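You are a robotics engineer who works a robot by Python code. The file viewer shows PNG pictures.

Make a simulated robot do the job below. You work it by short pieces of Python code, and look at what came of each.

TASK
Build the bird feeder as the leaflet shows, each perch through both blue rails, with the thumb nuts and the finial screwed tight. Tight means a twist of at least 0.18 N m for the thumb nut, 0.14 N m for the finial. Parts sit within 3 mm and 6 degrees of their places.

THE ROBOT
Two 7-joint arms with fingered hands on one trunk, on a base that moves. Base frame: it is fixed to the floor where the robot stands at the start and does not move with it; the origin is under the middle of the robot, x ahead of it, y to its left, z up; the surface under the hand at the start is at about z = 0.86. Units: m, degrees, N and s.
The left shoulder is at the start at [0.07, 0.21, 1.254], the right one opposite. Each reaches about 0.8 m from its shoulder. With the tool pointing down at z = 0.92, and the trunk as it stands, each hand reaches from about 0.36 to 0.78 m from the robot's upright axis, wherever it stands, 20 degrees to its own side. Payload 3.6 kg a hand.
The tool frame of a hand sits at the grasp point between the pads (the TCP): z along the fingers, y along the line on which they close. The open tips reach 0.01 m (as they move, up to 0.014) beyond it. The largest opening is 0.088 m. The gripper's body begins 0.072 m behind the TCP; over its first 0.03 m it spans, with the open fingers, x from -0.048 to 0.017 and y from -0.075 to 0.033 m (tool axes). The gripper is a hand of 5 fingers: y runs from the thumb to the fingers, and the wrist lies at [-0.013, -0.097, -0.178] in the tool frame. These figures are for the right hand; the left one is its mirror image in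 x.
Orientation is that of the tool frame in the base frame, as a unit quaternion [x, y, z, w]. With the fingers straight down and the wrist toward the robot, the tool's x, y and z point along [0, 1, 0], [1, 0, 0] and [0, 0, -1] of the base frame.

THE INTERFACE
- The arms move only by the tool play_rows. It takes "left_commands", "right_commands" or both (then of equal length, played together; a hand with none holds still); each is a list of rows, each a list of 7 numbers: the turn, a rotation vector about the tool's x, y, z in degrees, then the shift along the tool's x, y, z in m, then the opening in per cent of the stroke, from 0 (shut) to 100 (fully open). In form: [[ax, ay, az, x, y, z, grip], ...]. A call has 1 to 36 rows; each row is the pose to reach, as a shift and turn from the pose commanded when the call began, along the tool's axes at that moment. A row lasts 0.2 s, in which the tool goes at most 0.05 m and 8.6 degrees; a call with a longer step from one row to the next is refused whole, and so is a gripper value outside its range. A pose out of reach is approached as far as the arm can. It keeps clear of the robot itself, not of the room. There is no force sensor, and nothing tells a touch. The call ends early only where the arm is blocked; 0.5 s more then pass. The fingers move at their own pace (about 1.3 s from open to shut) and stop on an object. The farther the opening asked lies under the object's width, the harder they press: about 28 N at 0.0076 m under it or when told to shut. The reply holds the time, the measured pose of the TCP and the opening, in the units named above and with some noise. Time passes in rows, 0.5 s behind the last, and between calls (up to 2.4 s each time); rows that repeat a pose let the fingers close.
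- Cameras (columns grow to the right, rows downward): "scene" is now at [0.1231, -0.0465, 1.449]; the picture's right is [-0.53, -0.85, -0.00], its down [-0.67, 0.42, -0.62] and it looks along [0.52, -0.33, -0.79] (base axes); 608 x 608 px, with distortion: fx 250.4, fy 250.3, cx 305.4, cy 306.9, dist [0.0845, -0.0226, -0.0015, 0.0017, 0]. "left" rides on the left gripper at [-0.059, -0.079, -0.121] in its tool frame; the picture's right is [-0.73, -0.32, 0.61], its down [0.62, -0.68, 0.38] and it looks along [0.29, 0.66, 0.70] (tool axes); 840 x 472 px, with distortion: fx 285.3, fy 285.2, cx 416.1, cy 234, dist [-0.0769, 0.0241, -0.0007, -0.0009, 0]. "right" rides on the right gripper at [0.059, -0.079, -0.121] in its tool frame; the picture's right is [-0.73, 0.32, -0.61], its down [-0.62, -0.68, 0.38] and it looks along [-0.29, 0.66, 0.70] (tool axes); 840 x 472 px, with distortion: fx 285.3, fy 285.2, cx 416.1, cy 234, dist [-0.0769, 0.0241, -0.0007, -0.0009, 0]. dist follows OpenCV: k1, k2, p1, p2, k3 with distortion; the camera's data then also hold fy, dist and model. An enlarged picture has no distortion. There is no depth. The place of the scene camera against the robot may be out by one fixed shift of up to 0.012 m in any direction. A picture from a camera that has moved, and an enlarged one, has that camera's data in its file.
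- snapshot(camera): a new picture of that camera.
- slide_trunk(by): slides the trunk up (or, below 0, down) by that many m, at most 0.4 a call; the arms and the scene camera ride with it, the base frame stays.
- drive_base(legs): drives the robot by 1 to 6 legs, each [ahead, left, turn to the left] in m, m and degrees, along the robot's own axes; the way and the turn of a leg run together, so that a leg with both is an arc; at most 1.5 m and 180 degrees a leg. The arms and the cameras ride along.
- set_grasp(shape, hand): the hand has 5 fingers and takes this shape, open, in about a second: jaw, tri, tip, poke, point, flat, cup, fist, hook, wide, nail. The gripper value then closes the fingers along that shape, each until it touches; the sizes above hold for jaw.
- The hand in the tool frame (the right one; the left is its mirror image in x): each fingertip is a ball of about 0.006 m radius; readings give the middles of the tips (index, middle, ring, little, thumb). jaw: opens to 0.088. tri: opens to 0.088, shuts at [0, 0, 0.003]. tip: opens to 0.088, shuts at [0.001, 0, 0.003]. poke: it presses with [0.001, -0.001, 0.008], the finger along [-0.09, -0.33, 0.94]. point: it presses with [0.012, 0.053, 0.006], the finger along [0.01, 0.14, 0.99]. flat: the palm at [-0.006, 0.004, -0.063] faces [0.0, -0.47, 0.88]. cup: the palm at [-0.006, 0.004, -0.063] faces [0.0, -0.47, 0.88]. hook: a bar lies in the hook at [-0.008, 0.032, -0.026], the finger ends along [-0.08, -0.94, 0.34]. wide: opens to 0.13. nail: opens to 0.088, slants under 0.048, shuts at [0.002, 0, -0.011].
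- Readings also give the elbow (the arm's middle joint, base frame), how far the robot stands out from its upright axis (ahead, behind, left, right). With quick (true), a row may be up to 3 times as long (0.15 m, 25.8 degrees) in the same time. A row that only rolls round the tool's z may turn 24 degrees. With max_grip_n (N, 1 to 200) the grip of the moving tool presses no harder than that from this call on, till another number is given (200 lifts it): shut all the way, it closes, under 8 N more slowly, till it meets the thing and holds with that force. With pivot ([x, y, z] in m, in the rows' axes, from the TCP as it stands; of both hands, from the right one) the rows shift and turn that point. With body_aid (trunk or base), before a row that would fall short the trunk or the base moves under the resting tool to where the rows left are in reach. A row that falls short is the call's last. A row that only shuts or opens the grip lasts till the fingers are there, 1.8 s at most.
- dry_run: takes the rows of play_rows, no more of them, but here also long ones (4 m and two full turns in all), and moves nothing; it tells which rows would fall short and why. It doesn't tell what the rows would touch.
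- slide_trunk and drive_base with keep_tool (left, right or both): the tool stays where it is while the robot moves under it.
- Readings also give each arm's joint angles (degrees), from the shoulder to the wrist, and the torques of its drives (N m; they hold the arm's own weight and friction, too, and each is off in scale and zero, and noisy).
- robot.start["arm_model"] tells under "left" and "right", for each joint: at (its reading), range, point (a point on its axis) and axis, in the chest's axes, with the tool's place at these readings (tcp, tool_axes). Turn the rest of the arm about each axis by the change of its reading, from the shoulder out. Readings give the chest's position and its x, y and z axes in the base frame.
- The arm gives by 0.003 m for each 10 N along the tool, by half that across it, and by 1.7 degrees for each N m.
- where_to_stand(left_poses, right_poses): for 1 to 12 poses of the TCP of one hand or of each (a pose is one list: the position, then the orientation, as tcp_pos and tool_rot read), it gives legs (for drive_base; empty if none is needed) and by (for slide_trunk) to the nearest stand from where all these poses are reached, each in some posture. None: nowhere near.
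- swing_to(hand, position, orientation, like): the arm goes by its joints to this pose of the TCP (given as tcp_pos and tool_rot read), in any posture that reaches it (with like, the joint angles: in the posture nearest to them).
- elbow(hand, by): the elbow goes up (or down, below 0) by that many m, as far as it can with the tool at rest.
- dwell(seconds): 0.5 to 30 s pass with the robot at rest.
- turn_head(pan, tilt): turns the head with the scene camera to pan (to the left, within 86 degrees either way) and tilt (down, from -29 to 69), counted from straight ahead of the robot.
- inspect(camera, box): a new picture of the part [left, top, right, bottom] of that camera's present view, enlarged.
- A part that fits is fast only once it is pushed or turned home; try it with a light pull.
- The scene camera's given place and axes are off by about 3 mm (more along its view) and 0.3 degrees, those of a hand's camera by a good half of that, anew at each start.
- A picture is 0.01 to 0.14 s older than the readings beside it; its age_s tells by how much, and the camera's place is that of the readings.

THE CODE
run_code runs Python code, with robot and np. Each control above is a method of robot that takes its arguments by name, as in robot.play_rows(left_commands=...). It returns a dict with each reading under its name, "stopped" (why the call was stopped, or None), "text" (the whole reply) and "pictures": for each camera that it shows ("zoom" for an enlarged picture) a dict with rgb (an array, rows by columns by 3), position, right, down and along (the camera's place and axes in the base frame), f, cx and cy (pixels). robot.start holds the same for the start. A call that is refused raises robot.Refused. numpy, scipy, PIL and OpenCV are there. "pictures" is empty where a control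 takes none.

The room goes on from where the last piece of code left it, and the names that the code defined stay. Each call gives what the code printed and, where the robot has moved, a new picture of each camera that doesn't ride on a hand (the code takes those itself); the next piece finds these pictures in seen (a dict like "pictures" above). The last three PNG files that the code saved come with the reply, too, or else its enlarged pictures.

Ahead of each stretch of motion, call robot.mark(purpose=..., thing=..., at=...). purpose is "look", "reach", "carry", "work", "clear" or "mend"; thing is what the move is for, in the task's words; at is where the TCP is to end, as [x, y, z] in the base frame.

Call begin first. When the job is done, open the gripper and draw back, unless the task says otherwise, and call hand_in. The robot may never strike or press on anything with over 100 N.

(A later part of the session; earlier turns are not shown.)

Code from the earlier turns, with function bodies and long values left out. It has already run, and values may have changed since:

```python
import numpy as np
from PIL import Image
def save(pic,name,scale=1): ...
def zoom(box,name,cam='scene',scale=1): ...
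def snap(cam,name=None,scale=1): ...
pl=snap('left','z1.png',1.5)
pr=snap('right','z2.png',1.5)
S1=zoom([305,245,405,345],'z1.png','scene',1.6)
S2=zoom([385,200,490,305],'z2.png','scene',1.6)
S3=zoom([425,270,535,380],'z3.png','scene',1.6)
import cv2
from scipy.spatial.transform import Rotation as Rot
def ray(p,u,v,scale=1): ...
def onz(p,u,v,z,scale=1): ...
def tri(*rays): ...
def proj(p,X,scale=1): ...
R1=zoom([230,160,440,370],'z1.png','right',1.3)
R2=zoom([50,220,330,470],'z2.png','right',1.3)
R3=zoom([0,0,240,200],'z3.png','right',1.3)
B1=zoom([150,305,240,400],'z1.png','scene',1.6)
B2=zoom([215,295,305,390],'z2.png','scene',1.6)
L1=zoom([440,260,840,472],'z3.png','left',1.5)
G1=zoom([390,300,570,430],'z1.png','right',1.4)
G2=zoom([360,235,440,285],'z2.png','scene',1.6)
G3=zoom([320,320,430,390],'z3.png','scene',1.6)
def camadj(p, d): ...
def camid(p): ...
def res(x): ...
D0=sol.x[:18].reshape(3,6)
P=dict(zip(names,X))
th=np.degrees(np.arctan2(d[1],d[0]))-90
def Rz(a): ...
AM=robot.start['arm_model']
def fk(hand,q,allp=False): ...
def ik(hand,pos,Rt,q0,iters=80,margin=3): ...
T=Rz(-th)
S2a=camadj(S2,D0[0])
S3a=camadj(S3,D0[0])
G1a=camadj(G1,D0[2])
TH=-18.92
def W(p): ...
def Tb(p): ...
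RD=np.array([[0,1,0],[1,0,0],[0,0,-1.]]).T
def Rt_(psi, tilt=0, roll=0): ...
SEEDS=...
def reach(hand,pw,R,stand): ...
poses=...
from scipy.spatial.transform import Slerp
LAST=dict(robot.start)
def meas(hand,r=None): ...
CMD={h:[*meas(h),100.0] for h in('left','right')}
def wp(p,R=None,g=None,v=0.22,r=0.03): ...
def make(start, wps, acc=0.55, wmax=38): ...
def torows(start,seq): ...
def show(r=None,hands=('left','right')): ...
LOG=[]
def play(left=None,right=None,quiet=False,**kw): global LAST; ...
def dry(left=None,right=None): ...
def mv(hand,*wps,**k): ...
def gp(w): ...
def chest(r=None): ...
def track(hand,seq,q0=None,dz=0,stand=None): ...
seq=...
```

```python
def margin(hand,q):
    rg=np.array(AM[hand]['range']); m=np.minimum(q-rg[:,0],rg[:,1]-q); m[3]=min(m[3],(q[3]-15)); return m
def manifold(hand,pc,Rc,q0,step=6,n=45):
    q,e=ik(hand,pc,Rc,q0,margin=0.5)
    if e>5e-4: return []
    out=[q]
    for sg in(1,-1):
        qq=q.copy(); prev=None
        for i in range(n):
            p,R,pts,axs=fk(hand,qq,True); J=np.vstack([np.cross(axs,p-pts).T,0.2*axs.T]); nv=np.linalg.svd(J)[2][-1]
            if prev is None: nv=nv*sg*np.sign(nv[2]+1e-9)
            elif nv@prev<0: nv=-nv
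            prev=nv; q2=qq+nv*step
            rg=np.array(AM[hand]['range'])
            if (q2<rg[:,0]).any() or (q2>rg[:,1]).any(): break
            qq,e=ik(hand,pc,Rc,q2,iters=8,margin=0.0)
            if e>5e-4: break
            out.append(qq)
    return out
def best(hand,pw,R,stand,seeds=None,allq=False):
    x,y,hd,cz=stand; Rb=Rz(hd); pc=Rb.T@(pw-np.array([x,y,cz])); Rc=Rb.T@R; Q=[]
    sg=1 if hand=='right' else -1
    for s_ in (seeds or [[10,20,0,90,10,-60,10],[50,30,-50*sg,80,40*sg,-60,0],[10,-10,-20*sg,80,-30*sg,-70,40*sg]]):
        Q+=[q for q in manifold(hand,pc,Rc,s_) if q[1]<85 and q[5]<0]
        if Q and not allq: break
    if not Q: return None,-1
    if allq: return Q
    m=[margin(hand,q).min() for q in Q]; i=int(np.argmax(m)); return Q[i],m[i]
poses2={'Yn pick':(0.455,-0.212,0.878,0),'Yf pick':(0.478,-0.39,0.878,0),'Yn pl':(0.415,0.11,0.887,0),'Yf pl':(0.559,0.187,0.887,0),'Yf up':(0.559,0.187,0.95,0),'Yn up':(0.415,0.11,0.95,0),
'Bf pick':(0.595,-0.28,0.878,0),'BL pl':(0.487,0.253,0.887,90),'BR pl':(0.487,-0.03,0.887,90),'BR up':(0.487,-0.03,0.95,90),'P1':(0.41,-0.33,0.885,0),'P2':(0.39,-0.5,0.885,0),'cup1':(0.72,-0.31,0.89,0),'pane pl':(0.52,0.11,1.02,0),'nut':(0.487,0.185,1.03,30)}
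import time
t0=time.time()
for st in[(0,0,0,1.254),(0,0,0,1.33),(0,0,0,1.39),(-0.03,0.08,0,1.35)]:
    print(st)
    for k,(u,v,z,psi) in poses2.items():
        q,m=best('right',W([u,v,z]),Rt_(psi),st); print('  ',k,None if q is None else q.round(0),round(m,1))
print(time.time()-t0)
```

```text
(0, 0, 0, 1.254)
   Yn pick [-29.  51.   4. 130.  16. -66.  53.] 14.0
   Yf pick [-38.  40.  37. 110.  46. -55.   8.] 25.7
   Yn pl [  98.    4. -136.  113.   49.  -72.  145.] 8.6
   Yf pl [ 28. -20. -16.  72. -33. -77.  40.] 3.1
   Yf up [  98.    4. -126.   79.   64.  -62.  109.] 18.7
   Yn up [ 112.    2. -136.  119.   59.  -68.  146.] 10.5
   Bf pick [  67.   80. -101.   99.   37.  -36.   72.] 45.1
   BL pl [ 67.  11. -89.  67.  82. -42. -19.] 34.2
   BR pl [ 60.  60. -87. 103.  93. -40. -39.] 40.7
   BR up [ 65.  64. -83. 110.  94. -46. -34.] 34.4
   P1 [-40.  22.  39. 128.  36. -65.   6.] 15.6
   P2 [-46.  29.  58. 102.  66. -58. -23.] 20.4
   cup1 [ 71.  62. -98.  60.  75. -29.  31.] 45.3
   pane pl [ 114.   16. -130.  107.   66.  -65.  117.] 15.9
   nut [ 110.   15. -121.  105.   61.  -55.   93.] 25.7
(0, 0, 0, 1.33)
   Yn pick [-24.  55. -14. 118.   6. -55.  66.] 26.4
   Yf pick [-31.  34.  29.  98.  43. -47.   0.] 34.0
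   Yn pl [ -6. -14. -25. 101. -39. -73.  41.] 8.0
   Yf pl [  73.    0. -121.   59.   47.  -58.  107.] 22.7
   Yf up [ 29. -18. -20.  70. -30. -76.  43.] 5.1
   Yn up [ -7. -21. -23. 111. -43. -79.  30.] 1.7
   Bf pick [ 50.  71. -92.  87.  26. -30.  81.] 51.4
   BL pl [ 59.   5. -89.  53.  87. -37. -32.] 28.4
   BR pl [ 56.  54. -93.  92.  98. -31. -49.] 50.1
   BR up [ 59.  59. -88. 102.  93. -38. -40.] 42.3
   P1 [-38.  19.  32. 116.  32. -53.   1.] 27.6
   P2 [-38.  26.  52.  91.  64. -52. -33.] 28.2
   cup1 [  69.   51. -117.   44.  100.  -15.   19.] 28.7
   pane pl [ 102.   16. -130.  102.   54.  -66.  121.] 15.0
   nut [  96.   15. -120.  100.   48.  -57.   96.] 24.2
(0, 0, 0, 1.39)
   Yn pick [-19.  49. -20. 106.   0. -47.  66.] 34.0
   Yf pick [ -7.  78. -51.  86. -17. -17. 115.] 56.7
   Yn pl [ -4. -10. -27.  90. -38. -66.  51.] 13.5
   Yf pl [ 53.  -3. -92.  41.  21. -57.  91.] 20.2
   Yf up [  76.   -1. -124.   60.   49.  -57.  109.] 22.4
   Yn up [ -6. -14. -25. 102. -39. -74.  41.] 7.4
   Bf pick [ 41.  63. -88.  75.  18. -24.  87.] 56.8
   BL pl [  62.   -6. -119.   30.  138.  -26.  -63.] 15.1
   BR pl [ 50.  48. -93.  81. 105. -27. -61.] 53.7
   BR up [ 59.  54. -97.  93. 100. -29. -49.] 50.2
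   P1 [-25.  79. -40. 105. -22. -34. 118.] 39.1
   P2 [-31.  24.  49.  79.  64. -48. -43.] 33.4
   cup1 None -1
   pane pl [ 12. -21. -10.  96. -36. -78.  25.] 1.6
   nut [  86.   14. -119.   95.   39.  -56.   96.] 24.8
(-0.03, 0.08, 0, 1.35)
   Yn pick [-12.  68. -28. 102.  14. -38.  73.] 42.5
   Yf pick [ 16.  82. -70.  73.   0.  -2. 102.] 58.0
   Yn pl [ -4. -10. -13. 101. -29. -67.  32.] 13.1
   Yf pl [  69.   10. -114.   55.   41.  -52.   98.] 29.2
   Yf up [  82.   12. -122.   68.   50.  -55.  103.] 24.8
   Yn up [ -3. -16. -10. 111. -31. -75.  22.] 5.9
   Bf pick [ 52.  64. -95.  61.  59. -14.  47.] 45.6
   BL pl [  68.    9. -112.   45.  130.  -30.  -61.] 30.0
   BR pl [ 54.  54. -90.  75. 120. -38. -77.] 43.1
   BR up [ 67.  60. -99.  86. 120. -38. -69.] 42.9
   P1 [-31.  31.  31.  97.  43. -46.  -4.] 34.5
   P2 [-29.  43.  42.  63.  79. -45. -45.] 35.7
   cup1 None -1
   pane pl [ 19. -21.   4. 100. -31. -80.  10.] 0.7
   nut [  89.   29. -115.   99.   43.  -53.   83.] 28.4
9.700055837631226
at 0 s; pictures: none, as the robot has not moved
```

```python
def mount_from(p,hand,r):
    t,R=meas(hand,r); return R.T@(np.array(p['position'])-t),R.T@np.array([p['right'],p['down'],p['along']]).T
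MT={'left':mount_from(pl,'left',robot.start),'right':mount_from(pr,'right',robot.start)}
print(MT)
def vcam(hand,p,R):
    t,M=MT[hand]; A=R@M; q=dict(pl); q.update(position=p+R@t,right=A[:,0],down=A[:,1],along=A[:,2]); return q
cor=np.array([W([u,v,0.876]) for u,v in[(0.565,0.26),(0.405,0.26),(0.405,-0.04),(0.565,-0.04)]])
for pp,psi in[((0.42,0.38,1.02),-25),((0.42,0.36,1.0),-40),((0.40,0.34,1.0),-30)]:
    print(pp,psi,proj(vcam('left',W(pp),Rt_(psi)),cor).round(0).tolist(),best('left',W(pp),Rt_(psi),(0,0,0,1.334)))
Q=best('right',W([0.456,-0.212,0.97]),Rt_(0),(0,0,0,1.334),allq=True)
Q=sorted(Q,key=lambda q:q[2])
for q in Q[::3]: print(q.round(0),margin('right',q).min().round(0),(fk('right',q,True)[2][3]+[0,0,1.334]).round(2))
```

```text
{'left': (array([-0.0575, -0.0801, -0.1202]), array([[-0.7252,  0.6241,  0.2906],
       [-0.3229, -0.6812,  0.6571],
       [ 0.608 ,  0.3828,  0.6956]])), 'right': (array([ 0.0607, -0.0788, -0.1202]), array([[-0.7262, -0.6233, -0.29  ],
       [ 0.3226, -0.6813,  0.657 ],
       [-0.6072,  0.3837,  0.6959]]))}
(0.42, 0.38, 1.02) -25 [[470.0, 178.0], [602.0, 217.0], [775.0, -70.0], [582.0, -8.0]] (array([ 74.3802,  60.8927, -94.6879, 101.4022,  80.0233, -36.8532,  -2.3295]), np.float64(42.59780646093131))
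(0.42, 0.36, 1.0) -40 [[426.0, 207.0], [558.0, 217.0], [616.0, -18.0], [492.0, 32.0]] (array([  77.2812,   56.6334, -101.3426,   95.948 ,   98.255 ,  -34.7889,  -28.7848]), np.float64(45.65737635130013))
(0.4, 0.34, 1.0) -30 [[426.0, 201.0], [546.0, 237.0], [667.0, -24.0], [523.0, 18.0]] (array([ 61.3527,  60.176 , -83.0533, 106.8196,  71.9441, -40.1876,  -1.4759]), np.float64(37.180357061214465))
[ 100.   85. -146.  132.   12.  -56.  101.] 1.0 [ 0.12 -0.51  1.32]
[ -7.  85. -34. 132.  14. -58.  90.] 12.0 [ 0.09 -0.51  1.29]
[-11.  84. -30. 132.  15. -58.  89.] 12.0 [ 0.08 -0.51  1.28]
[-15.  83. -25. 132.  15. -58.  88.] 12.0 [ 0.08 -0.51  1.28]
[-19.  82. -21. 132.  15. -59.  87.] 12.0 [ 0.08 -0.51  1.28]
[-22.  80. -17. 132.  15. -59.  85.] 12.0 [ 0.07 -0.51  1.27]
[-25.  78. -13. 132.  16. -60.  82.] 12.0 [ 0.06 -0.51  1.26]
[-27.  76.  -9. 132.  16. -61.  79.] 12.0 [ 0.06 -0.5   1.25]
[-29.  73.  -6. 132.  17. -61.  76.] 12.0 [ 0.05 -0.5   1.24]
[-30.  69.  -4. 132.  17. -62.  72.] 12.0 [ 0.04 -0.49  1.22]
[-30.  66.  -1. 132.  17. -64.  68.] 12.0 [ 0.03 -0.49  1.21]
[-30.  62.   1. 132.  18. -65.  64.] 12.0 [ 0.02 -0.48  1.2 ]
[-30.  58.   2. 132.  18. -66.  60.] 12.0 [ 0.01 -0.47  1.18]
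[-30.  54.   4. 132.  18. -67.  56.] 12.0 [ 0.01 -0.46  1.17]
[-29.  50.   6. 132.  18. -68.  51.] 12.0 [-0.   -0.45  1.15]
[-29.  47.   7. 132.  18. -70.  47.] 11.0 [-0.01 -0.43  1.14]
[-28.  43.   8. 132.  18. -71.  43.] 10.0 [-0.01 -0.42  1.12]
[-27.  39.  10. 132.  17. -72.  39.] 9.0 [-0.01 -0.4   1.11]
[-26.  35.  11. 132.  17. -73.  35.] 8.0 [-0.02 -0.39  1.1 ]
[-25.  31.  13. 132.  16. -74.  31.] 7.0 [-0.02 -0.37  1.09]
[-24.  27.  14. 132.  16. -76.  27.] 5.0 [-0.02 -0.36  1.08]
[-23.  24.  16. 132.  15. -77.  23.] 4.0 [-0.01 -0.34  1.07]
[-22.  20.  17. 132.  14. -78.  19.] 3.0 [-0.01 -0.32  1.06]
[-20.  16.  19. 132.  14. -79.  15.] 2.0 [-0.01 -0.3   1.05]
[-19.  12.  21. 132.  13. -80.  11.] 1.0 [-0.   -0.28  1.04]
[-18.   9.  22. 132.  12. -81.   7.] 0.0 [ 0.   -0.27  1.04]
at 0 s; pictures: none, as the robot has not moved
```

```python
def sync(r,hands=('left','right')):
    global LAST
    LAST=r
    for h in hands: CMD[h]=[*meas(h,r),CMD[h][2]]
robot.mark(purpose='reach',thing='yellow rail',at=W([0.456,-0.212,0.98]).tolist())
r=robot.slide_trunk(by=0.08); print(r['text']); sync(r)
seq=mv('left',wp(W([0.46,0.30,1.2]),Rt_(-15),r=0.1),wp(W([0.42,0.36,1.0]),Rt_(-40)))
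dry(left=seq)
```

```text
time: 1.7
left_tcp_pos: [0.5425, -0.0677, 1.2726]
left_tool_rot: [0.707, 0.707, -0.001, -0.002]
left_opening: 0.0877
left_shape: jaw
left_fingertips: [[-0.0047, 0.0494, 0.0015], [0.0087, 0.0499, 0.0024], [0.0237, 0.0503, -0.0006], [0.0366, 0.0478, -0.015], [0.001, -0.0495, 0.0006]]
left_joint angles: [113.3, 8.2, -96.7, 87.5, 76.7, -81.0, 81.2]
left_joint torques: [13.32, 1.22, 5.84, -1.32, -0.35, 0.14, 0.04]
left_elbow: [0.3551, 0.2268, 1.4512]
right_tcp_pos: [0.3372, -0.4586, 1.2576]
right_tool_rot: [0.706, 0.708, 0.002, 0.0]
right_opening: 0.0876
right_shape: jaw
right_fingertips: [[0.0045, 0.0486, 0.0017], [-0.0084, 0.05, 0.003], [-0.0237, 0.0502, -0.0002], [-0.0365, 0.0475, -0.016], [0.0, -0.0505, 0.0011]]
right_joint angles: [-66.7, 66.6, 96.0, 125.6, 90.6, -81.2, 12.4]
right_joint torques: [2.35, 6.98, 3.93, -0.62, -0.02, 0.3, -0.03]
right_elbow: [-0.0188, -0.5051, 1.295]
trunk travel left (down, up): [-0.87, 0.07]
robot x, y, heading: [-0.0013, 0.0015, -0.3]
stands out: [0.606, 0.267, 0.282, 0.563]
chest position: [0.0024, -0.0033, 1.3306]
chest axes: [[1.0, 0.0, -0.0021], [0.0, 1.0, 0.0019], [0.0021, -0.0019, 1.0]]
head pan, tilt: [-32.0, 51.7]
every row is in reach
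left fingertips at the last pose, as now bent (base frame): [[0.534, 0.16, 0.999], [0.547, 0.166, 0.998], [0.559, 0.173, 1.001], [0.569, 0.182, 1.017], [0.487, 0.247, 1.0]]
at 2 s; pictures: scene
```

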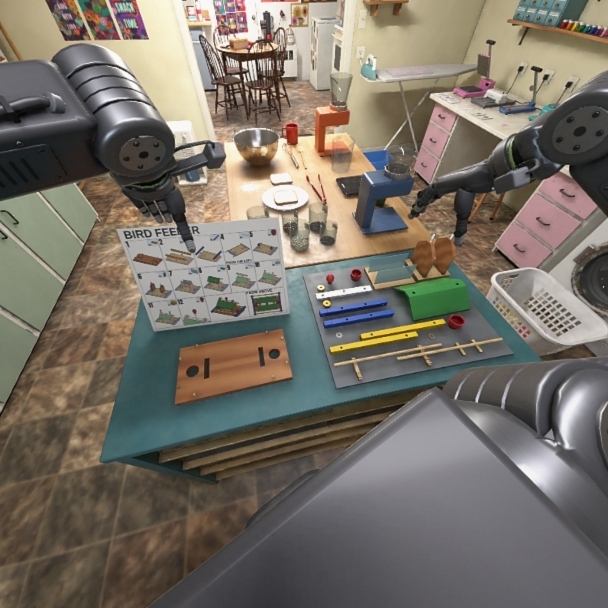

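```python
from scipy.ndimage import map_coordinates, gaussian_filter
E3=np.eye(3)
def seg(a,b,step=0.004,trim=0.0015):
    a=np.array(a,float);b=np.array(b,float);L=np.linalg.norm(b-a);t=(b-a)/L;trim=min(trim,L*0.3)
    n=max(2,int(L/step)+1);s=np.linspace(trim,L-trim,n)
    return a+s[:,None]*t,np.tile(t,(n,1))
def circ(c,r,ax=2,n=20,a0=0,a1=360):
    a=np.radians(np.linspace(a0,a1,n,endpoint=False));e1=E3[(ax+1)%3];e2=E3[(ax+2)%3]
    return np.array(c)+r*(np.cos(a)[:,None]*e1+np.sin(a)[:,None]*e2),-np.sin(a)[:,None]*e1+np.cos(a)[:,None]*e2
def boxedges(lo,hi,cam,step=0.005,bottom=True):
    lo=np.array(lo);hi=np.array(hi);out=[]
    for k in range(3):
        i,j=(k+1)%3,(k+2)%3
        for si in(0,1):
            for sj in(0,1):
                a=lo.copy();a[i]=(lo,hi)[si][i];a[j]=(lo,hi)[sj][j];b=a.copy();b[k]=hi[k]
                d=cam-(a+b)/2;d=d/np.linalg.norm(d);vi=d[i]*(2*si-1);vj=d[j]*(2*sj-1)
                if not bottom and k!=2 and a[2]==lo[2]: continue
                if max(vi,vj)>0.12 and min(abs(vi),abs(vj))>0.06 or (max(vi,vj)>0.12 and min(vi,vj)<0): out.append(seg(a,b,step))
    return out
def cylsil(a,b,r,cam,step=0.003):
    a=np.array(a,float);b=np.array(b,float);t=(b-a)/np.linalg.norm(b-a);d=cam-a;d=d-t*(d@t);D=np.linalg.norm(d);d/=D;n=np.cross(t,d)
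    if D<2*r or D/np.linalg.norm(cam-a)<0.2: return []
    c=r/D;s=np.sqrt(1-c*c)
    return [seg(a+r*(c*d+k*s*n),b+r*(c*d+k*s*n),step,0.0005) for k in(1,-1)]
class Obj:
    def __init__(s,name,fn,p,R,par=None,col=None,boxes=None): s.name=name;s.fn=fn;s.p=np.array(p,float);s.R=np.array(R);s.par=dict(par or {});s.col=col;s.boxes=boxes
    def w(s,x): return s.p+np.array(x)@s.R.T
    def loc(s,x): return (np.array(x)-s.p)@s.R
    def __repr__(s):
        e=Rot.from_matrix(Rz(-TH)@s.R).as_euler('ZYX',degrees=True); return f'{s.name} T{Tb(s.p)} yaw {e[0]:.2f} ry {e[1]:.2f} rx {e[2]:.2f}'
def cat(l): return (np.vstack([a for a,b in l]),np.vstack([b for a,b in l])) if l else (np.zeros((0,3)),np.zeros((0,3)))
def base_fn(P,cam):  # origin: middle of the top face; x = u, y = v
    a,b=P['a'],P['b'];o=boxedges([-a,-b,-P['h']],[a,b,0],cam,0.008,bottom=False)
    for s in(1,-1):
        c=[[-P['sa'],s*P['sv']-P['sw'],0],[P['sa'],s*P['sv']-P['sw'],0],[P['sa'],s*P['sv']+P['sw'],0],[-P['sa'],s*P['sv']+P['sw'],0]]
        o+=[seg(c[i],c[(i+1)%4],0.005) for i in range(4)]+[circ([0,s*P['cv'],0],P['cr'])]
    for (x,y) in[(P['yu'],P['yv']),(P['bu'],P['bv'])]:
        for s in(1,-1):
            for t in(1,-1): o+=cylsil([s*x,t*y,0.002],[s*x,t*y,0.010],P['pr'],cam)
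    return o
BP=dict(a=0.08,b=0.15,h=0.016,sa=0.0306,sw=0.0065,sv=0.075,cv=0.11,cr=0.0166,yu=0.072,yv=0.1,bu=0.04,bv=0.142,pr=0.003)
def rail_fn(P,cam):  # origin: middle of the top face; length along y
    o=boxedges([-P['w'],-P['l'],-P['h']],[P['w'],P['l'],0],cam,0.006,bottom=P.get('bot',0)>0)
    if cam[2]>0: o+=[circ([0,s*P['hv'],0],P['hr'],n=16) for s in(1,-1)]
    if 'cv' in P:
        sx=np.sign(cam[0])
        if abs(cam[0])/np.linalg.norm(cam)>0.25: o+=[circ([sx*P['w'],s*P['cv'],-P['cz']],P['cr'],ax=0,n=16) for s in(1,-1)]
    return o
def hsv(c): return cv2.cvtColor((np.clip(c,0,255)/255).astype(np.float32).reshape(-1,1,3),cv2.COLOR_RGB2HSV).reshape(-1,3)
COL={'wood':lambda h:(h[:,0]>8)&(h[:,0]<48)&(h[:,1]>0.2),'yellow':lambda h:(h[:,0]>34)&(h[:,0]<68)&(h[:,1]>0.45),
 'blue':lambda h:(h[:,0]>210)&(h[:,0]<250)&(h[:,1]>0.4),'red':lambda h:((h[:,0]>335)|(h[:,0]<12))&(h[:,1]>0.45),'green':lambda h:(h[:,0]>90)&(h[:,0]<150)&(h[:,1]>0.3)}
def occluded(X,cam,objs):
    m=np.zeros(len(X),bool)
    for o in objs:
        if not o.boxes: continue
        c=o.loc(cam);d=o.loc(X)-c
        for lo,hi in o.boxes(o.par):
            with np.errstate(all='ignore'):
                t1=(np.array(lo)+2e-4-c)/d;t2=(np.array(hi)-2e-4-c)/d
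            tn=np.minimum(t1,t2).max(1);tf=np.maximum(t1,t2).min(1)
            m|=(tn<tf)&(tn<1-0.0015/np.linalg.norm(d,axis=1))&(tf>0)
    return m
def getimg(pic):
    if '_s' not in pic: pic['_s']=gaussian_filter(pic['rgb'].astype(np.float32),(0.7,0.7,0))
    return pic['_s']
def search(pic,cam,o,rng,others=(),thr=3.0):
    cp=np.array(cam['position']);cl=o.loc(cp);X,Tn=cat(o.fn(o.par,cl))
    Xw=o.w(X);uv=proj(cam,Xw);t=proj(cam,o.w(X+Tn*1e-4))-uv;ln=np.linalg.norm(t,axis=1);t/=ln[:,None]+1e-12;n=np.stack([-t[:,1],t[:,0]],1)
    img=getimg(pic);H,Wd=img.shape[:2];dep=(Xw-cp)@np.array(cam['along']);ppm=cam['f']/np.maximum(dep,0.02)
    ok=(uv[:,0]>4)&(uv[:,0]<Wd-5)&(uv[:,1]>4)&(uv[:,1]<H-5)&(dep>0.03)&~occluded(Xw,cp,[q for q in others if q is not o])
    idx=np.where(ok)[0]
    if len(idx)==0: return None
    Rg=np.clip(rng*ppm[idx],1.6,40);M=int(np.ceil(Rg.max()))+4;s=np.arange(-M,M+0.01,0.5)
    prof=0
    for k in(-1,0,1):
        q=uv[idx,None,:]+s[None,:,None]*n[idx,None,:]+k*t[idx,None,:]
        prof=prof+np.stack([map_coordinates(img[:,:,c],[q[...,1],q[...,0]],order=1,mode='nearest') for c in range(3)],-1)/3
    g=np.zeros(prof.shape[:2]);g[:,1:-1]=np.linalg.norm(prof[:,2:]-prof[:,:-2],axis=2)
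    pk=np.zeros_like(g,bool);pk[:,1:-1]=(g[:,1:-1]>=g[:,:-2])&(g[:,1:-1]>g[:,2:])
    sc_=np.where(pk&(np.abs(s)[None]<=Rg[:,None]),g*np.exp(-0.7*(s[None]/Rg[:,None])**2),0);sc_[:,:6]=0;sc_[:,-6:]=0
    j=sc_.argmax(1);ar=np.arange(len(idx));good=sc_[ar,j]>thr;j=np.clip(j,6,len(s)-7)
    a,b,c=g[ar,j-1],g[ar,j],g[ar,j+1];off=s[j]+0.5*0.5*(a-c)/(a-2*b+c-1e-9)
    if o.col:
        f=COL[o.col];good&=f(hsv(prof[ar,j-6]))|f(hsv(prof[ar,j+6]))
    idx=idx[good]
    if len(idx)==0: return None
    return dict(idx=idx,cl=cl,m=uv[idx]+off[good,None]*n[idx],n=n[idx],ppm=ppm[idx],N=len(X),X=X[idx])
def fit(pics,objs,free,camprior=None,rngs=(0.004,0.002,0.001,0.0006),pars=None,others=(),verbose=True,D=None,sig=0.5,prior=None):
    """pics: list of (pic, group). free: {obj: dofs of 'xyzabc' in table axes}. camprior: {group:(m,deg)}; pars: {obj:[names]}"""
    camprior=camprior or {};pars=pars or {};prior=prior or {};D={g:np.array(v) for g,v in(D or {}).items()}
    for p,g in pics: D.setdefault(g,np.zeros(6))
    Dc={g:v.copy() for g,v in D.items()};RT=Rz(TH);P0={o:(o.p.copy(),o.R.copy()) for o in objs}
    for rng in rngs:
        ms=[]
        for p,g in pics:
            cam=camadj(p,D[g])
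            for o in objs:
                m=search(p,cam,o,rng,list(objs)+list(others))
                if m: ms.append((p,g,o,m))
        var=[('o',o,'xyzabc'.index(c)) for o in objs for c in free.get(o,'')]+[('p',o,k) for o in pars for k in pars[o]]+[('c',g,i) for g in camprior for i in range(6)]
        def unpack(x):
            do={o:np.zeros(6) for o in objs};dp={o:dict(o.par) for o in objs};dc={g:v.copy() for g,v in D.items()}
            for (k,a,b),v in zip(var,x):
                if k=='o': do[a][b]=v
                elif k=='p': dp[a][b]+=v
                else: dc[a][b]+=v
            return {o:(o.p+RT@do[o][:3],Rot.from_rotvec(RT@do[o][3:]).as_matrix()@o.R) for o in objs},dp,dc
        def rs(x,parts=False):
            po,dp,dc=unpack(x);out=[];pr_=[]
            for p,g,o,m in ms:
                X=m['X']
                if o in pars:
                    X2=cat(o.fn(dp[o],m['cl']))[0]
                    if len(X2)==m['N']: X=X2[m['idx']]
                out.append(((proj(camadj(p,dc[g]),po[o][0]+X@po[o][1].T)-m['m'])*m['n']).sum(1)/sig)
            for g,(a,b) in camprior.items(): pr_+=[3*(dc[g]-Dc[g])[:3]/a,3*(dc[g]-Dc[g])[3:]/np.radians(b)]
            for o,sg in prior.items(): pr_+=[3*np.r_[RT.T@(po[o][0]-P0[o][0]),np.degrees(RT.T@Rot.from_matrix(po[o][1]@P0[o][1].T).as_rotvec())]/np.array(sg)]
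            if parts: return out
            return np.concatenate(out),(np.concatenate(pr_) if pr_ else np.zeros(0))
        x=np.zeros(len(var));scale=np.concatenate([np.maximum(0.35*rng*m['ppm'],0.6)/sig for p,g,o,m in ms])
        if len(var):
            a0,b0=rs(x);f0=np.r_[a0,b0];J=np.stack([(np.concatenate(rs(x+1e-6*e))-f0)/1e-6 for e in np.eye(len(var))],1)
            for it in range(12):
                a,b=rs(x);w=np.r_[1/(1+(a/scale)**2),np.ones(len(b))];Hs=J.T@(w[:,None]*J)+np.eye(len(var))*1e2
                x=x-np.linalg.solve(Hs,J.T@(w*np.r_[a,b]))
        out=rs(x,True);po,dp,D=unpack(x)
        for o in objs: o.p,o.R=po[o];o.par=dp[o]
    if verbose:
        for (p,g,o,m),r_ in zip(ms,out): print('  ',g,o.name,len(r_),'/',m['N'],'med px %.2f'%(np.median(np.abs(r_))*sig),end=';')
        print()
        for o in objs: print(o,{k:round(o.par[k],5) for k in pars.get(o,[])})
        for g in camprior: print('  cam',g,(Tb(D[g][:3])*1000).round(2),np.degrees(Tb(D[g][3:])).round(3))
        if len(var): print('  sd',(np.sqrt(np.diag(np.linalg.inv(Hs)))*1000).round(2)[:12])
    return D
def overlay(pic,objs,name,d=None,scale=1.5,pts=None,others=()):
    cam=camadj(pic,d) if d is not None else pic
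    im=cv2.resize(pic['rgb'].astype(np.uint8),None,fx=scale,fy=scale,interpolation=cv2.INTER_CUBIC)
    for o in objs:
        X,_=cat(o.fn(o.par,o.loc(cam['position'])));X=o.w(X);X=X[((X-cam['position'])@cam['along']>0.03)&~occluded(X,np.array(cam['position']),[q for q in list(objs)+list(others) if q is not o])]
        if len(X):
            for u,v in proj(cam,X,scale):
                if abs(u)<5000 and abs(v)<5000: cv2.circle(im,(int(u*16),int(v*16)),20,(255,0,255),-1,cv2.LINE_AA,4)
    if pts is not None:
        for u,v in proj(cam,pts,scale): cv2.drawMarker(im,(int(round(u)),int(round(v))),(0,255,0),cv2.MARKER_CROSS,14,1)
    if name: Image.fromarray(im).save(name)
    return im
FULL={}
def full(cam):
    FULL[cam]=snap(cam); return FULL[cam]
def look(cam,X,pad=8,name=None,scale=1,minw=None):
    f=FULL[cam]; uv=proj(f,np.atleast_2d(X)); H,Wd=f['rgb'].shape[:2]
    lo=np.maximum(uv.min(0)-pad,0);hi=np.minimum(uv.max(0)+pad,[Wd,H])
    lo=np.minimum(lo,[Wd-12,H-12]);hi=np.maximum(hi,lo+12)
    z=robot.inspect(camera=cam,box=[int(lo[0]),int(lo[1]),int(np.ceil(hi[0])),int(np.ceil(hi[1]))])['pictures']['zoom']
    if name: save(z,name,scale)
    return z
def corners(o,lo=None,hi=None):
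    if lo is None: lo,hi=o.boxes(o.par)[0]
    return o.w([[x,y,z] for x in(lo[0],hi[0]) for y in(lo[1],hi[1]) for z in(lo[2],hi[2])])
base=Obj('base',base_fn,W([0.483,0.1108,0.8823]),Rz(TH),BP,'wood',lambda P:[([-P['a'],-P['b'],-P['h']],[P['a'],P['b'],0])])
for c in('scene','left','right'): full(c)
V1={c:look(c,corners(base)) for c in FULL}
V1['tray']=look('scene',[W([0.43,-0.15,0.87]),W([0.74,-0.15,0.87]),W([0.43,-0.52,0.87]),W([0.7,-0.4,0.87])],name='z3.png',scale=1.5)
V1['rtray']=look('right',[W([0.43,-0.15,0.87]),W([0.74,-0.15,0.87]),W([0.43,-0.52,0.87]),W([0.7,-0.4,0.87])])
for k in('a','b','sa','sw','sv','cv','cr','yu','yv','bu','bv'): base.par[k]/=1.0125
D=fit([(B1,'s0'),(B2,'s0'),(L1,'l0'),(R3,'r0')],[base],{},D={'s0':D0[0],'l0':D0[1],'r0':D0[2]},pars={base:['a','b','sa','sw','sv','cv','cr','yu','yv','bu','bv','pr']},rngs=(0.003,0.002,0.001))
overlay(B1,[base],'z1.png',D['s0']);overlay(L1,[base],'z2.png',D['l0']);
```

```text
s0 base 147 / 274 med px 0.25;   s0 base 147 / 274 med px 0.20;   l0 base 220 / 244 med px 0.44;   r0 base 177 / 236 med px 0.23;
base T[0.483  0.1108 0.8823] yaw 0.00 ry 0.00 rx 0.00 {'a': np.float64(0.07925), 'b': np.float64(0.14833), 'sa': np.float64(0.03039), 'sw': np.float64(0.00661), 'sv': np.float64(0.07423), 'cv': np.float64(0.11091), 'cr': np.float64(0.01653), 'yu': np.float64(0.07133), 'yv': np.float64(0.09899), 'bu': np.float64(0.03964), 'bv': np.float64(0.14067), 'pr': np.float64(0.00293)}
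  sd [0.02 0.02 0.04 0.02 0.02 0.03 0.02 0.04 0.04 0.05 0.05 0.02]
at 2 s; pictures: z3.png, z1.png, z2.png
```

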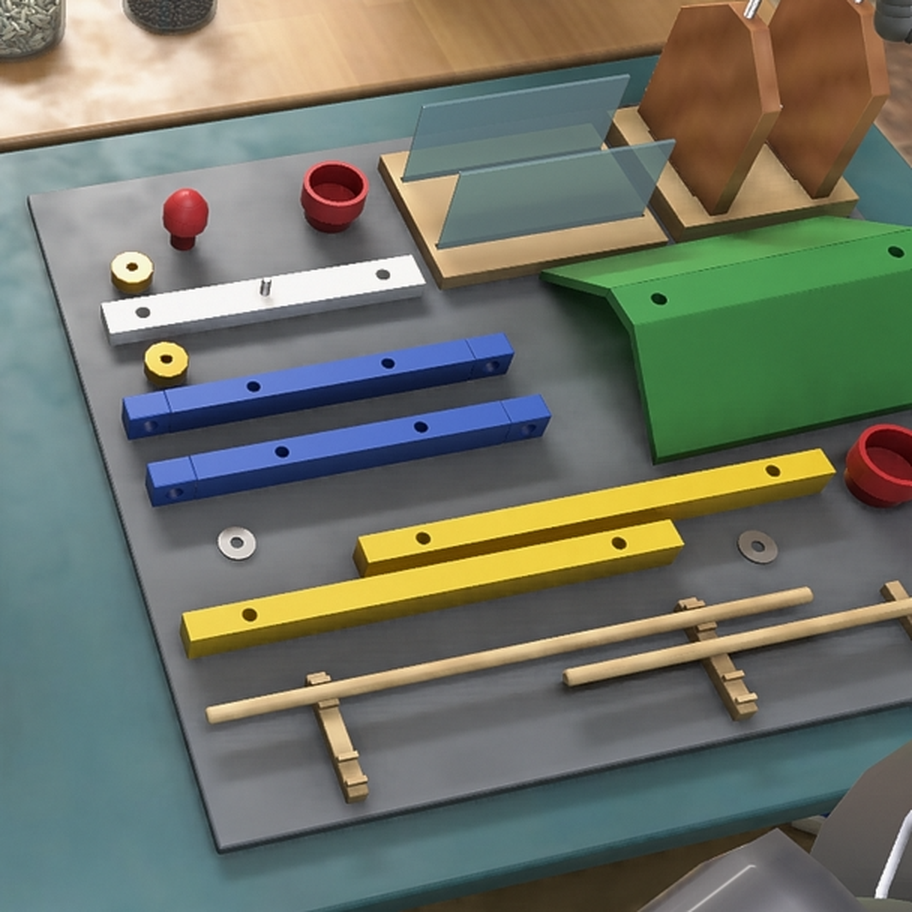

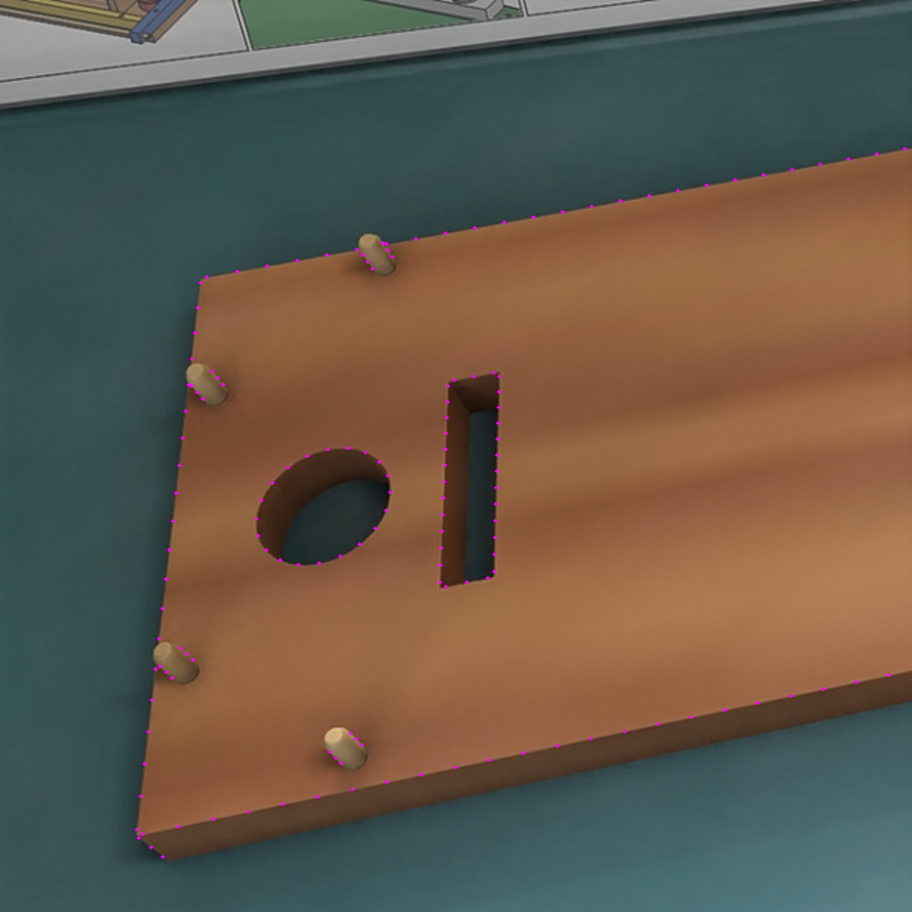

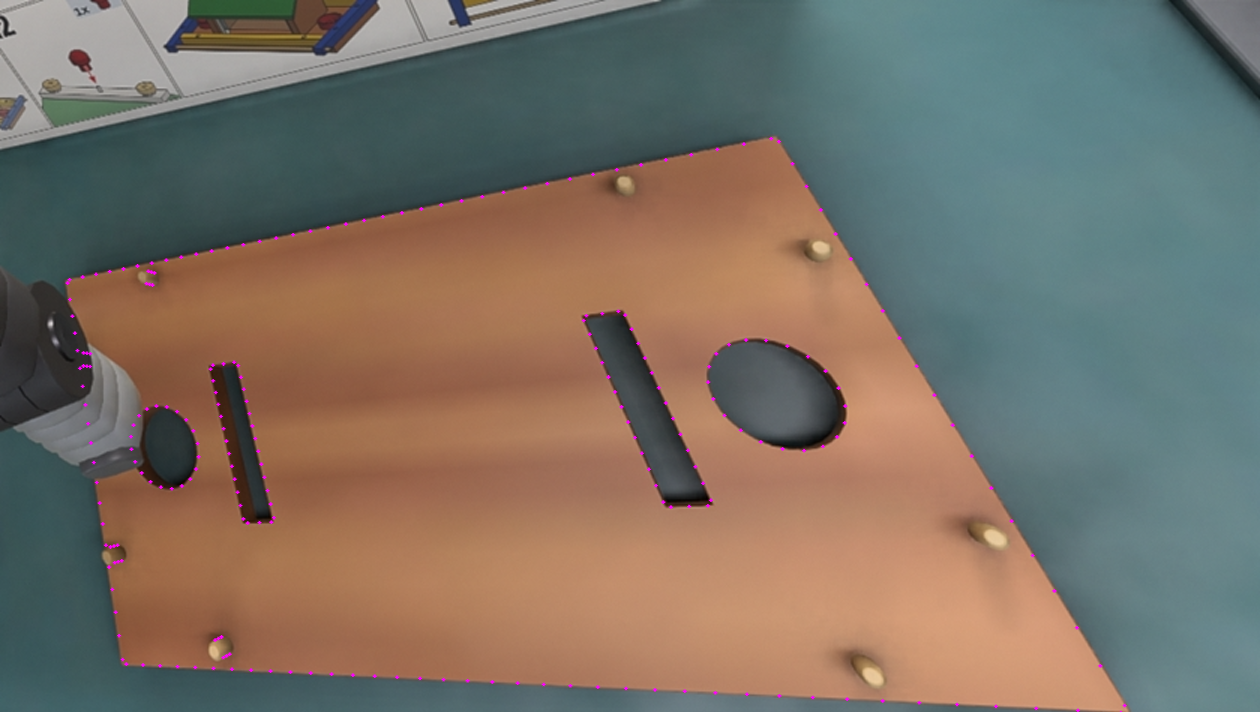

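```python
base.par.update(a=0.08,b=0.15,sa=0.0307,sw=0.0067,sv=0.075,cv=0.112,cr=0.0167,yu=0.072,yv=0.1,bu=0.04,bv=0.142,pr=0.003)
base.p[2]=0.8768
robot.mark(purpose='reach',thing='base board',at=W([0.42,0.36,1.0]).tolist())
seq=mv('left',wp(W([0.46,0.30,1.2]),Rt_(-15),r=0.1),wp(W([0.42,0.36,1.0]),Rt_(-40)))
r=play(left=seq)
robot.mark(purpose='reach',thing='yellow rail',at=W([0.456,-0.212,0.97]).tolist())
tgt=W([0.456,-0.212,0.97]);Rg=Rt_(-1)
r=robot.swing_to(hand='right',position=tgt.tolist(),orientation=Rot.from_matrix(Rg).as_quat().tolist(),like=[-28,50,4,132,18,-68,51])
LAST=r; CMD['right']=[tgt,Rg,100.0]; show(r); print(r['text'])
for c in('scene','left','right'): full(c)
save(FULL['left'],'z1.png',1.4);save(FULL['right'],'z2.png',1.4)
```

```text
t 5.4 stopped: None
  left T [0.4201 0.3606 1.0006] err mm [0.1 0.6 0.6] deg [-0.09 -0.06  0.24] open 0.0877 q [85.2, 56.7, -111.6, 97.4, 102.8, -30.3, -29.6] tq [11.19, 0.33, 5.68, 0.63, 0.22, 0.41, 0.06]
t 7.9 stopped: None
  left T [0.4198 0.3607 1.0009] err mm [-0.2  0.7  0.9] deg [-0.12 -0.22  0.24] open 0.0877 q [85.0, 56.5, -111.7, 97.2, 102.7, -30.0, -29.6] tq [11.19, 0.07, 5.94, 0.86, 0.27, 0.47, 0.09]
  right T [ 0.4568 -0.2109  0.9698] err mm [ 0.8  1.1 -0.2] deg [-0.09  0.07 -0.28] open 0.0881 q [-28.7, 47.9, 5.9, 132.4, 16.4, -70.7, 50.5] tq [2.47, 8.88, 3.06, 3.11, -0.2, 0.2, 0.08]
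time: 7.9
left_tcp_pos: [0.5141, 0.2051, 1.0009]
left_tool_rot: [0.963, 0.27, 0.001, 0.002]
left_opening: 0.0877
left_shape: jaw
left_fingertips: [[-0.0047, 0.0494, 0.0015], [0.0087, 0.0499, 0.0024], [0.0237, 0.0503, -0.0006], [0.0366, 0.0478, -0.015], [0.001, -0.0495, 0.0006]]
left_joint angles: [85.0, 56.5, -111.7, 97.2, 102.7, -30.0, -29.6]
left_joint torques: [11.19, 0.07, 5.94, 0.86, 0.27, 0.47, 0.09]
left_elbow: [0.2606, 0.4517, 1.3062]
right_tcp_pos: [0.3637, -0.3476, 0.9698]
right_tool_rot: [0.82, 0.572, -0.001, 0.0]
right_opening: 0.0881
right_shape: jaw
right_fingertips: [[0.0045, 0.0486, 0.0017], [-0.0084, 0.05, 0.003], [-0.0237, 0.0502, -0.0002], [-0.0365, 0.0475, -0.016], [0.0, -0.0505, 0.0011]]
right_joint angles: [-28.7, 47.9, 5.9, 132.4, 16.4, -70.7, 50.5]
right_joint torques: [2.47, 8.88, 3.06, 3.11, -0.2, 0.2, 0.08]
right_elbow: [-0.0022, -0.4405, 1.1409]
trunk travel left (down, up): [-0.87, 0.07]
robot x, y, heading: [-0.0013, 0.0015, -0.3]
stands out: [0.579, 0.267, 0.524, 0.518]
chest position: [0.0026, -0.0008, 1.3334]
chest axes: [[1.0, 0.0, -0.0018], [0.0, 1.0, 0.0002], [0.0018, -0.0002, 1.0]]
head pan, tilt: [-32.0, 51.7]
at 8 s; pictures: scene, z1.png, z2.png
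```

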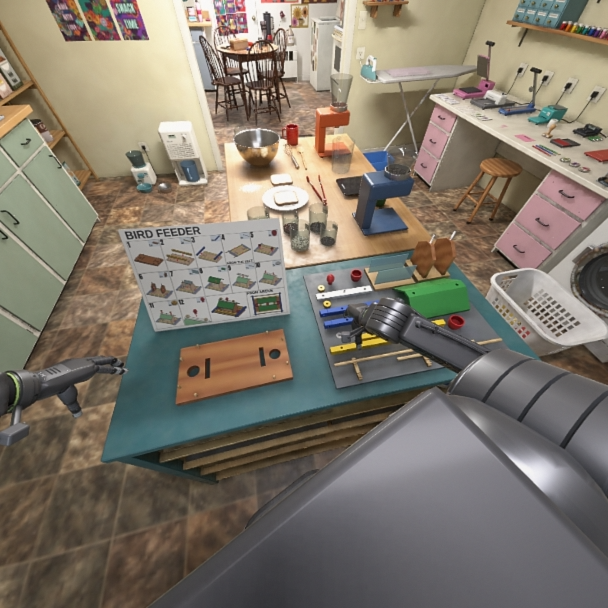

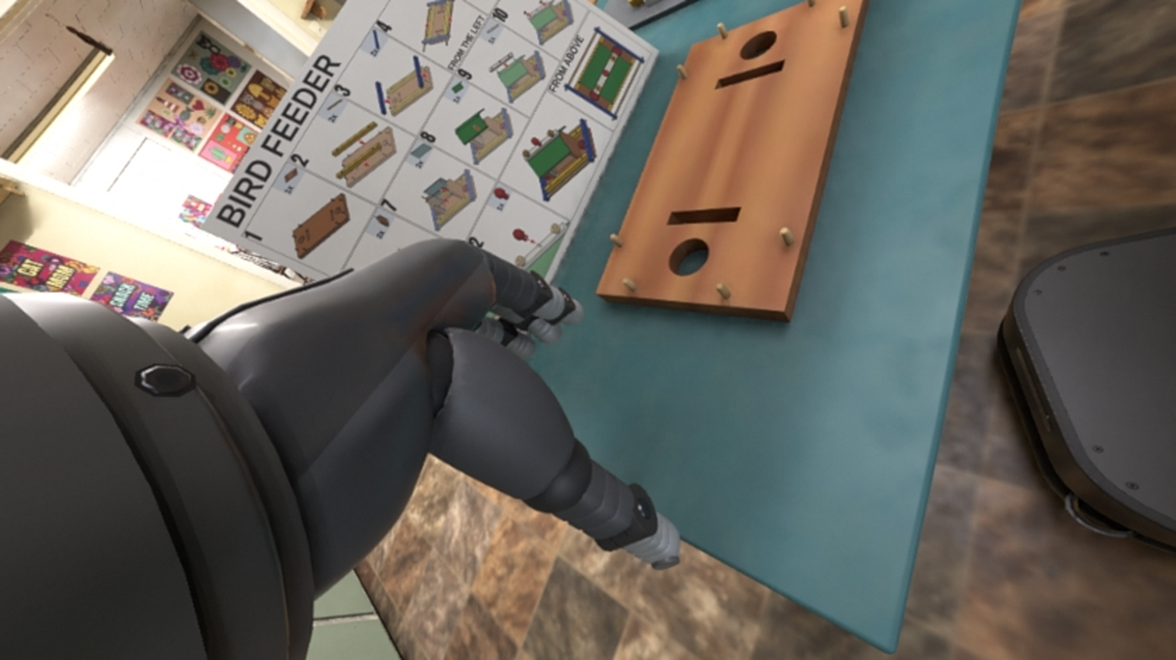

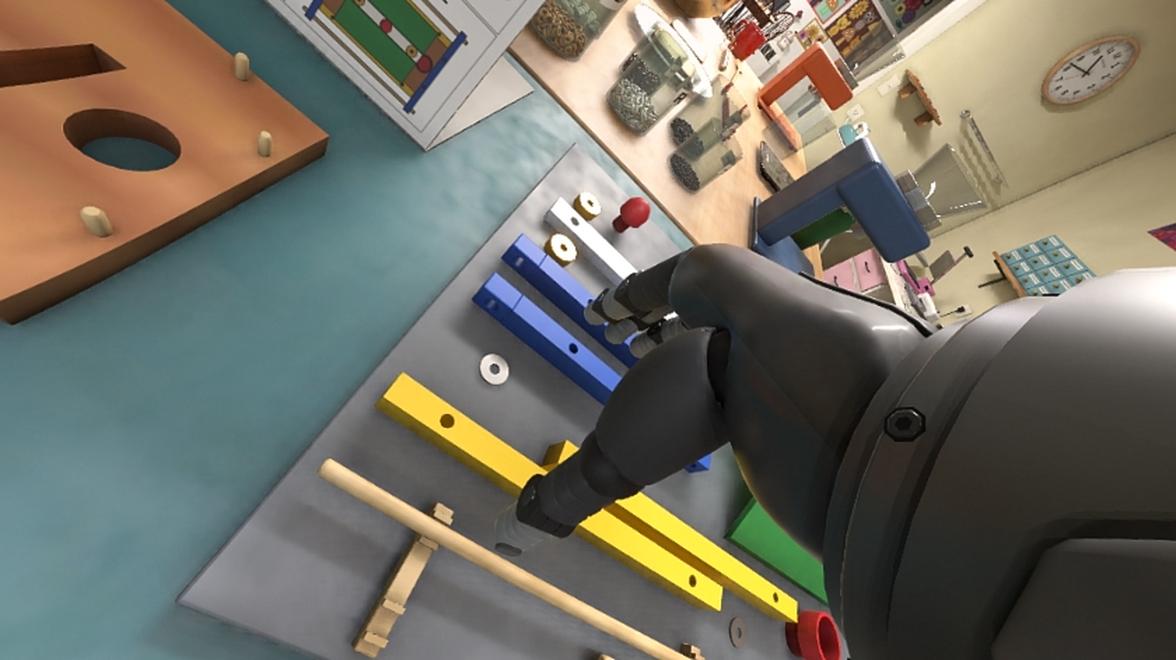

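```python
rbox=lambda P:[([-P['w'],-P['l'],-P['h']],[P['w'],P['l'],0])]
YP=dict(w=0.008,l=0.131,h=0.018,hv=0.1,hr=0.0036)
BLP=dict(w=0.008,l=0.11,h=0.018,hv=0.04,hr=0.0036,cv=0.1,cz=0.009,cr=0.0045)
def sc0(k): 
    c=np.array([0.25,-0.2,1.40]); return c+(P[k]-c)*1.0101
def mkrail(name,k1,k2,par,col):
    a,b=sc0(k1),sc0(k2);d=a-b
    return Obj(name,rail_fn,(a+b)/2,Rz(np.degrees(np.arctan2(d[1],d[0]))-90),par,col,rbox)
yN=mkrail('yN','yN1','yN2',YP,'yellow');yF=mkrail('yF','yF1','yF2',YP,'yellow')
bN=mkrail('bN','blueN1','blueN2',BLP,'blue');bF=mkrail('bF','blueF1','blueF2',BLP,'blue')
V2={'scene':look('scene',corners(base)),'left':look('left',corners(base)),'rb':look('right',[base.w([0.08,-0.15,0]),base.w([-0.08,-0.15,0]),base.w([0,-0.07,0]),base.w([0.08,-0.08,0.02])],pad=20),
 'rt':look('right',np.vstack([corners(yN),corners(bN),corners(bF)[[2,3,6,7]]]),pad=15)}
pics=[(B1,'s0'),(B2,'s0'),(S1,'s0'),(G3,'s0'),(S3,'s0'),(L1,'l0'),(R3,'r0'),(R1,'r0'),(R2,'r0'),(V1['scene'],'s1'),(V1['tray'],'s1'),(V1['left'],'l1'),(V1['right'],'r1'),(V1['rtray'],'r1'),
 (V2['scene'],'s2'),(V2['left'],'l2'),(V2['rb'],'r2'),(V2['rt'],'r2')]
Dg={g:(np.r_[D0[0][:2],0,0,0,0] if g[0]=='s' else np.zeros(6)) for p,g in pics}
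objs=[base,yN,yF,bN,bF]
Dg=fit(pics,objs,{o:'xyzc' for o in objs[1:]},{g:(0.01,1) for g in Dg},D=Dg,rngs=(0.008,0.005,0.003,0.002),verbose=False)
Dg=fit(pics,objs,{o:'xyzc' for o in objs[1:]},{g:(0.01,1) for g in Dg},D=Dg,rngs=(0.002,0.001,0.0006),pars={yN:['w','l','h','hv','hr'],yF:['w','l','hr'],bN:['w','l','h','hv','hr','cv','cz','cr'],bF:['w','l','h','cv','cz'],base:['h']})
overlay(V2['rt'],objs,'z1.png',Dg['r2']);overlay(V2['rb'],objs,'z2.png',Dg['r2']);overlay(S1,objs,'z3.png',Dg['s0']);
```

```text
s0 base 146 / 274 med px 0.13;   s0 base 146 / 274 med px 0.21;   s0 yN 83 / 143 med px 0.05;   s0 yF 7 / 155 med px 0.36;   s0 bN 139 / 153 med px 0.10;   s0 bF 137 / 153 med px 0.13;   s0 yN 122 / 143 med px 0.05;   s0 yF 8 / 155 med px 0.63;   s0 bN 71 / 153 med px 0.10;   s0 yN 5 / 143 med px 0.05;   s0 yF 9 / 155 med px 0.80;   l0 base 221 / 246 med px 0.12;   r0 base 176 / 236 med px 0.10;   r0 yN 80 / 140 med px 0.06;   r0 yF 7 / 152 med px 0.18;   r0 bN 134 / 150 med px 0.04;   r0 bF 140 / 150 med px 0.09;   r0 yN 120 / 140 med px 0.03;   r0 yF 13 / 152 med px 0.24;   r0 bN 131 / 150 med px 0.06;   r0 bF 111 / 150 med px 0.05;   s1 base 274 / 274 med px 0.10;   s1 yN 123 / 143 med px 0.07;   s1 yF 35 / 155 med px 0.21;   s1 bN 139 / 153 med px 0.11;   s1 bF 137 / 153 med px 0.08;   l1 base 244 / 246 med px 0.13;   r1 base 216 / 234 med px 0.11;   r1 base 18 / 234 med px 0.36;   r1 yN 120 / 140 med px 0.04;   r1 yF 13 / 152 med px 0.27;   r1 bN 127 / 150 med px 0.06;   r1 bF 128 / 150 med px 0.06;   s2 base 274 / 274 med px 0.09;   l2 base 258 / 276 med px 0.12;   r2 base 96 / 274 med px 0.11;   r2 bN 33 / 144 med px 0.16;   r2 bF 27 / 144 med px 0.25;   r2 yN 110 / 140 med px 0.04;   r2 yF 12 / 155 med px 0.42;   r2 bN 80 / 144 med px 0.12;   r2 bF 28 / 144 med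 px 0.14;
base T[0.483  0.1108 0.8768] yaw 0.00 ry 0.00 rx 0.00 {'h': np.float64(0.016)}
yN T[ 0.4514 -0.2935  0.8881] yaw -0.96 ry 0.00 rx 0.00 {'w': np.float64(0.00794), 'l': np.float64(0.14326), 'h': np.float64(0.018), 'hv': np.float64(0.09994), 'hr': np.float64(0.00375)}
yF T[ 0.4742 -0.3954  0.8881] yaw -0.77 ry 0.00 rx 0.00 {'w': np.float64(0.01355), 'l': np.float64(0.15345), 'hr': np.float64(-0.00852)}
bN T[ 0.5436 -0.2817  0.8882] yaw -0.98 ry 0.00 rx 0.00 {'w': np.float64(0.00796), 'l': np.float64(0.11032), 'h': np.float64(0.018), 'hv': np.float64(0.03998), 'hr': np.float64(0.0037), 'cv': np.float64(0.1019), 'cz': np.float64(0.00968), 'cr': np.float64(0.00486)}
bF T[ 0.5899 -0.2807  0.8884] yaw -0.97 ry 0.00 rx 0.00 {'w': np.float64(0.00797), 'l': np.float64(0.10974), 'h': np.float64(0.018), 'cv': np.float64(0.10176), 'cz': np.float64(0.00923)}
  cam s0 [-2.32 -8.23  6.12] [0.001 0.101 0.031]
  cam l0 [ 3.8   0.2  -3.65] [-0.243  0.205 -0.011]
  cam r0 [-3.86 -3.6  -0.01] [ 0.033 -0.214  0.036]
  cam s1 [-2.34 -8.36  6.28] [0.009 0.122 0.025]
  cam l1 [ 1.45  0.59 -4.43] [-0.179  0.132 -0.05 ]
  cam r1 [-3.45 -3.9   1.04] [ 0.093 -0.179  0.13 ]
  cam s2 [-1.97 -7.98  6.87] [-0.026  0.171  0.016]
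  cam l2 [ 1.11 -2.74 -3.46] [-0.135 -0.068 -0.04 ]
  cam r2 [-3.72 -2.35  0.45] [ 0.093 -0.135  0.126]
  sd [0.07 0.09 0.14 0.2  0.13 0.19 0.27 0.49 0.1  0.09 0.15 0.28]
at 8 s; pictures: z1.png, z2.png, z3.png
```

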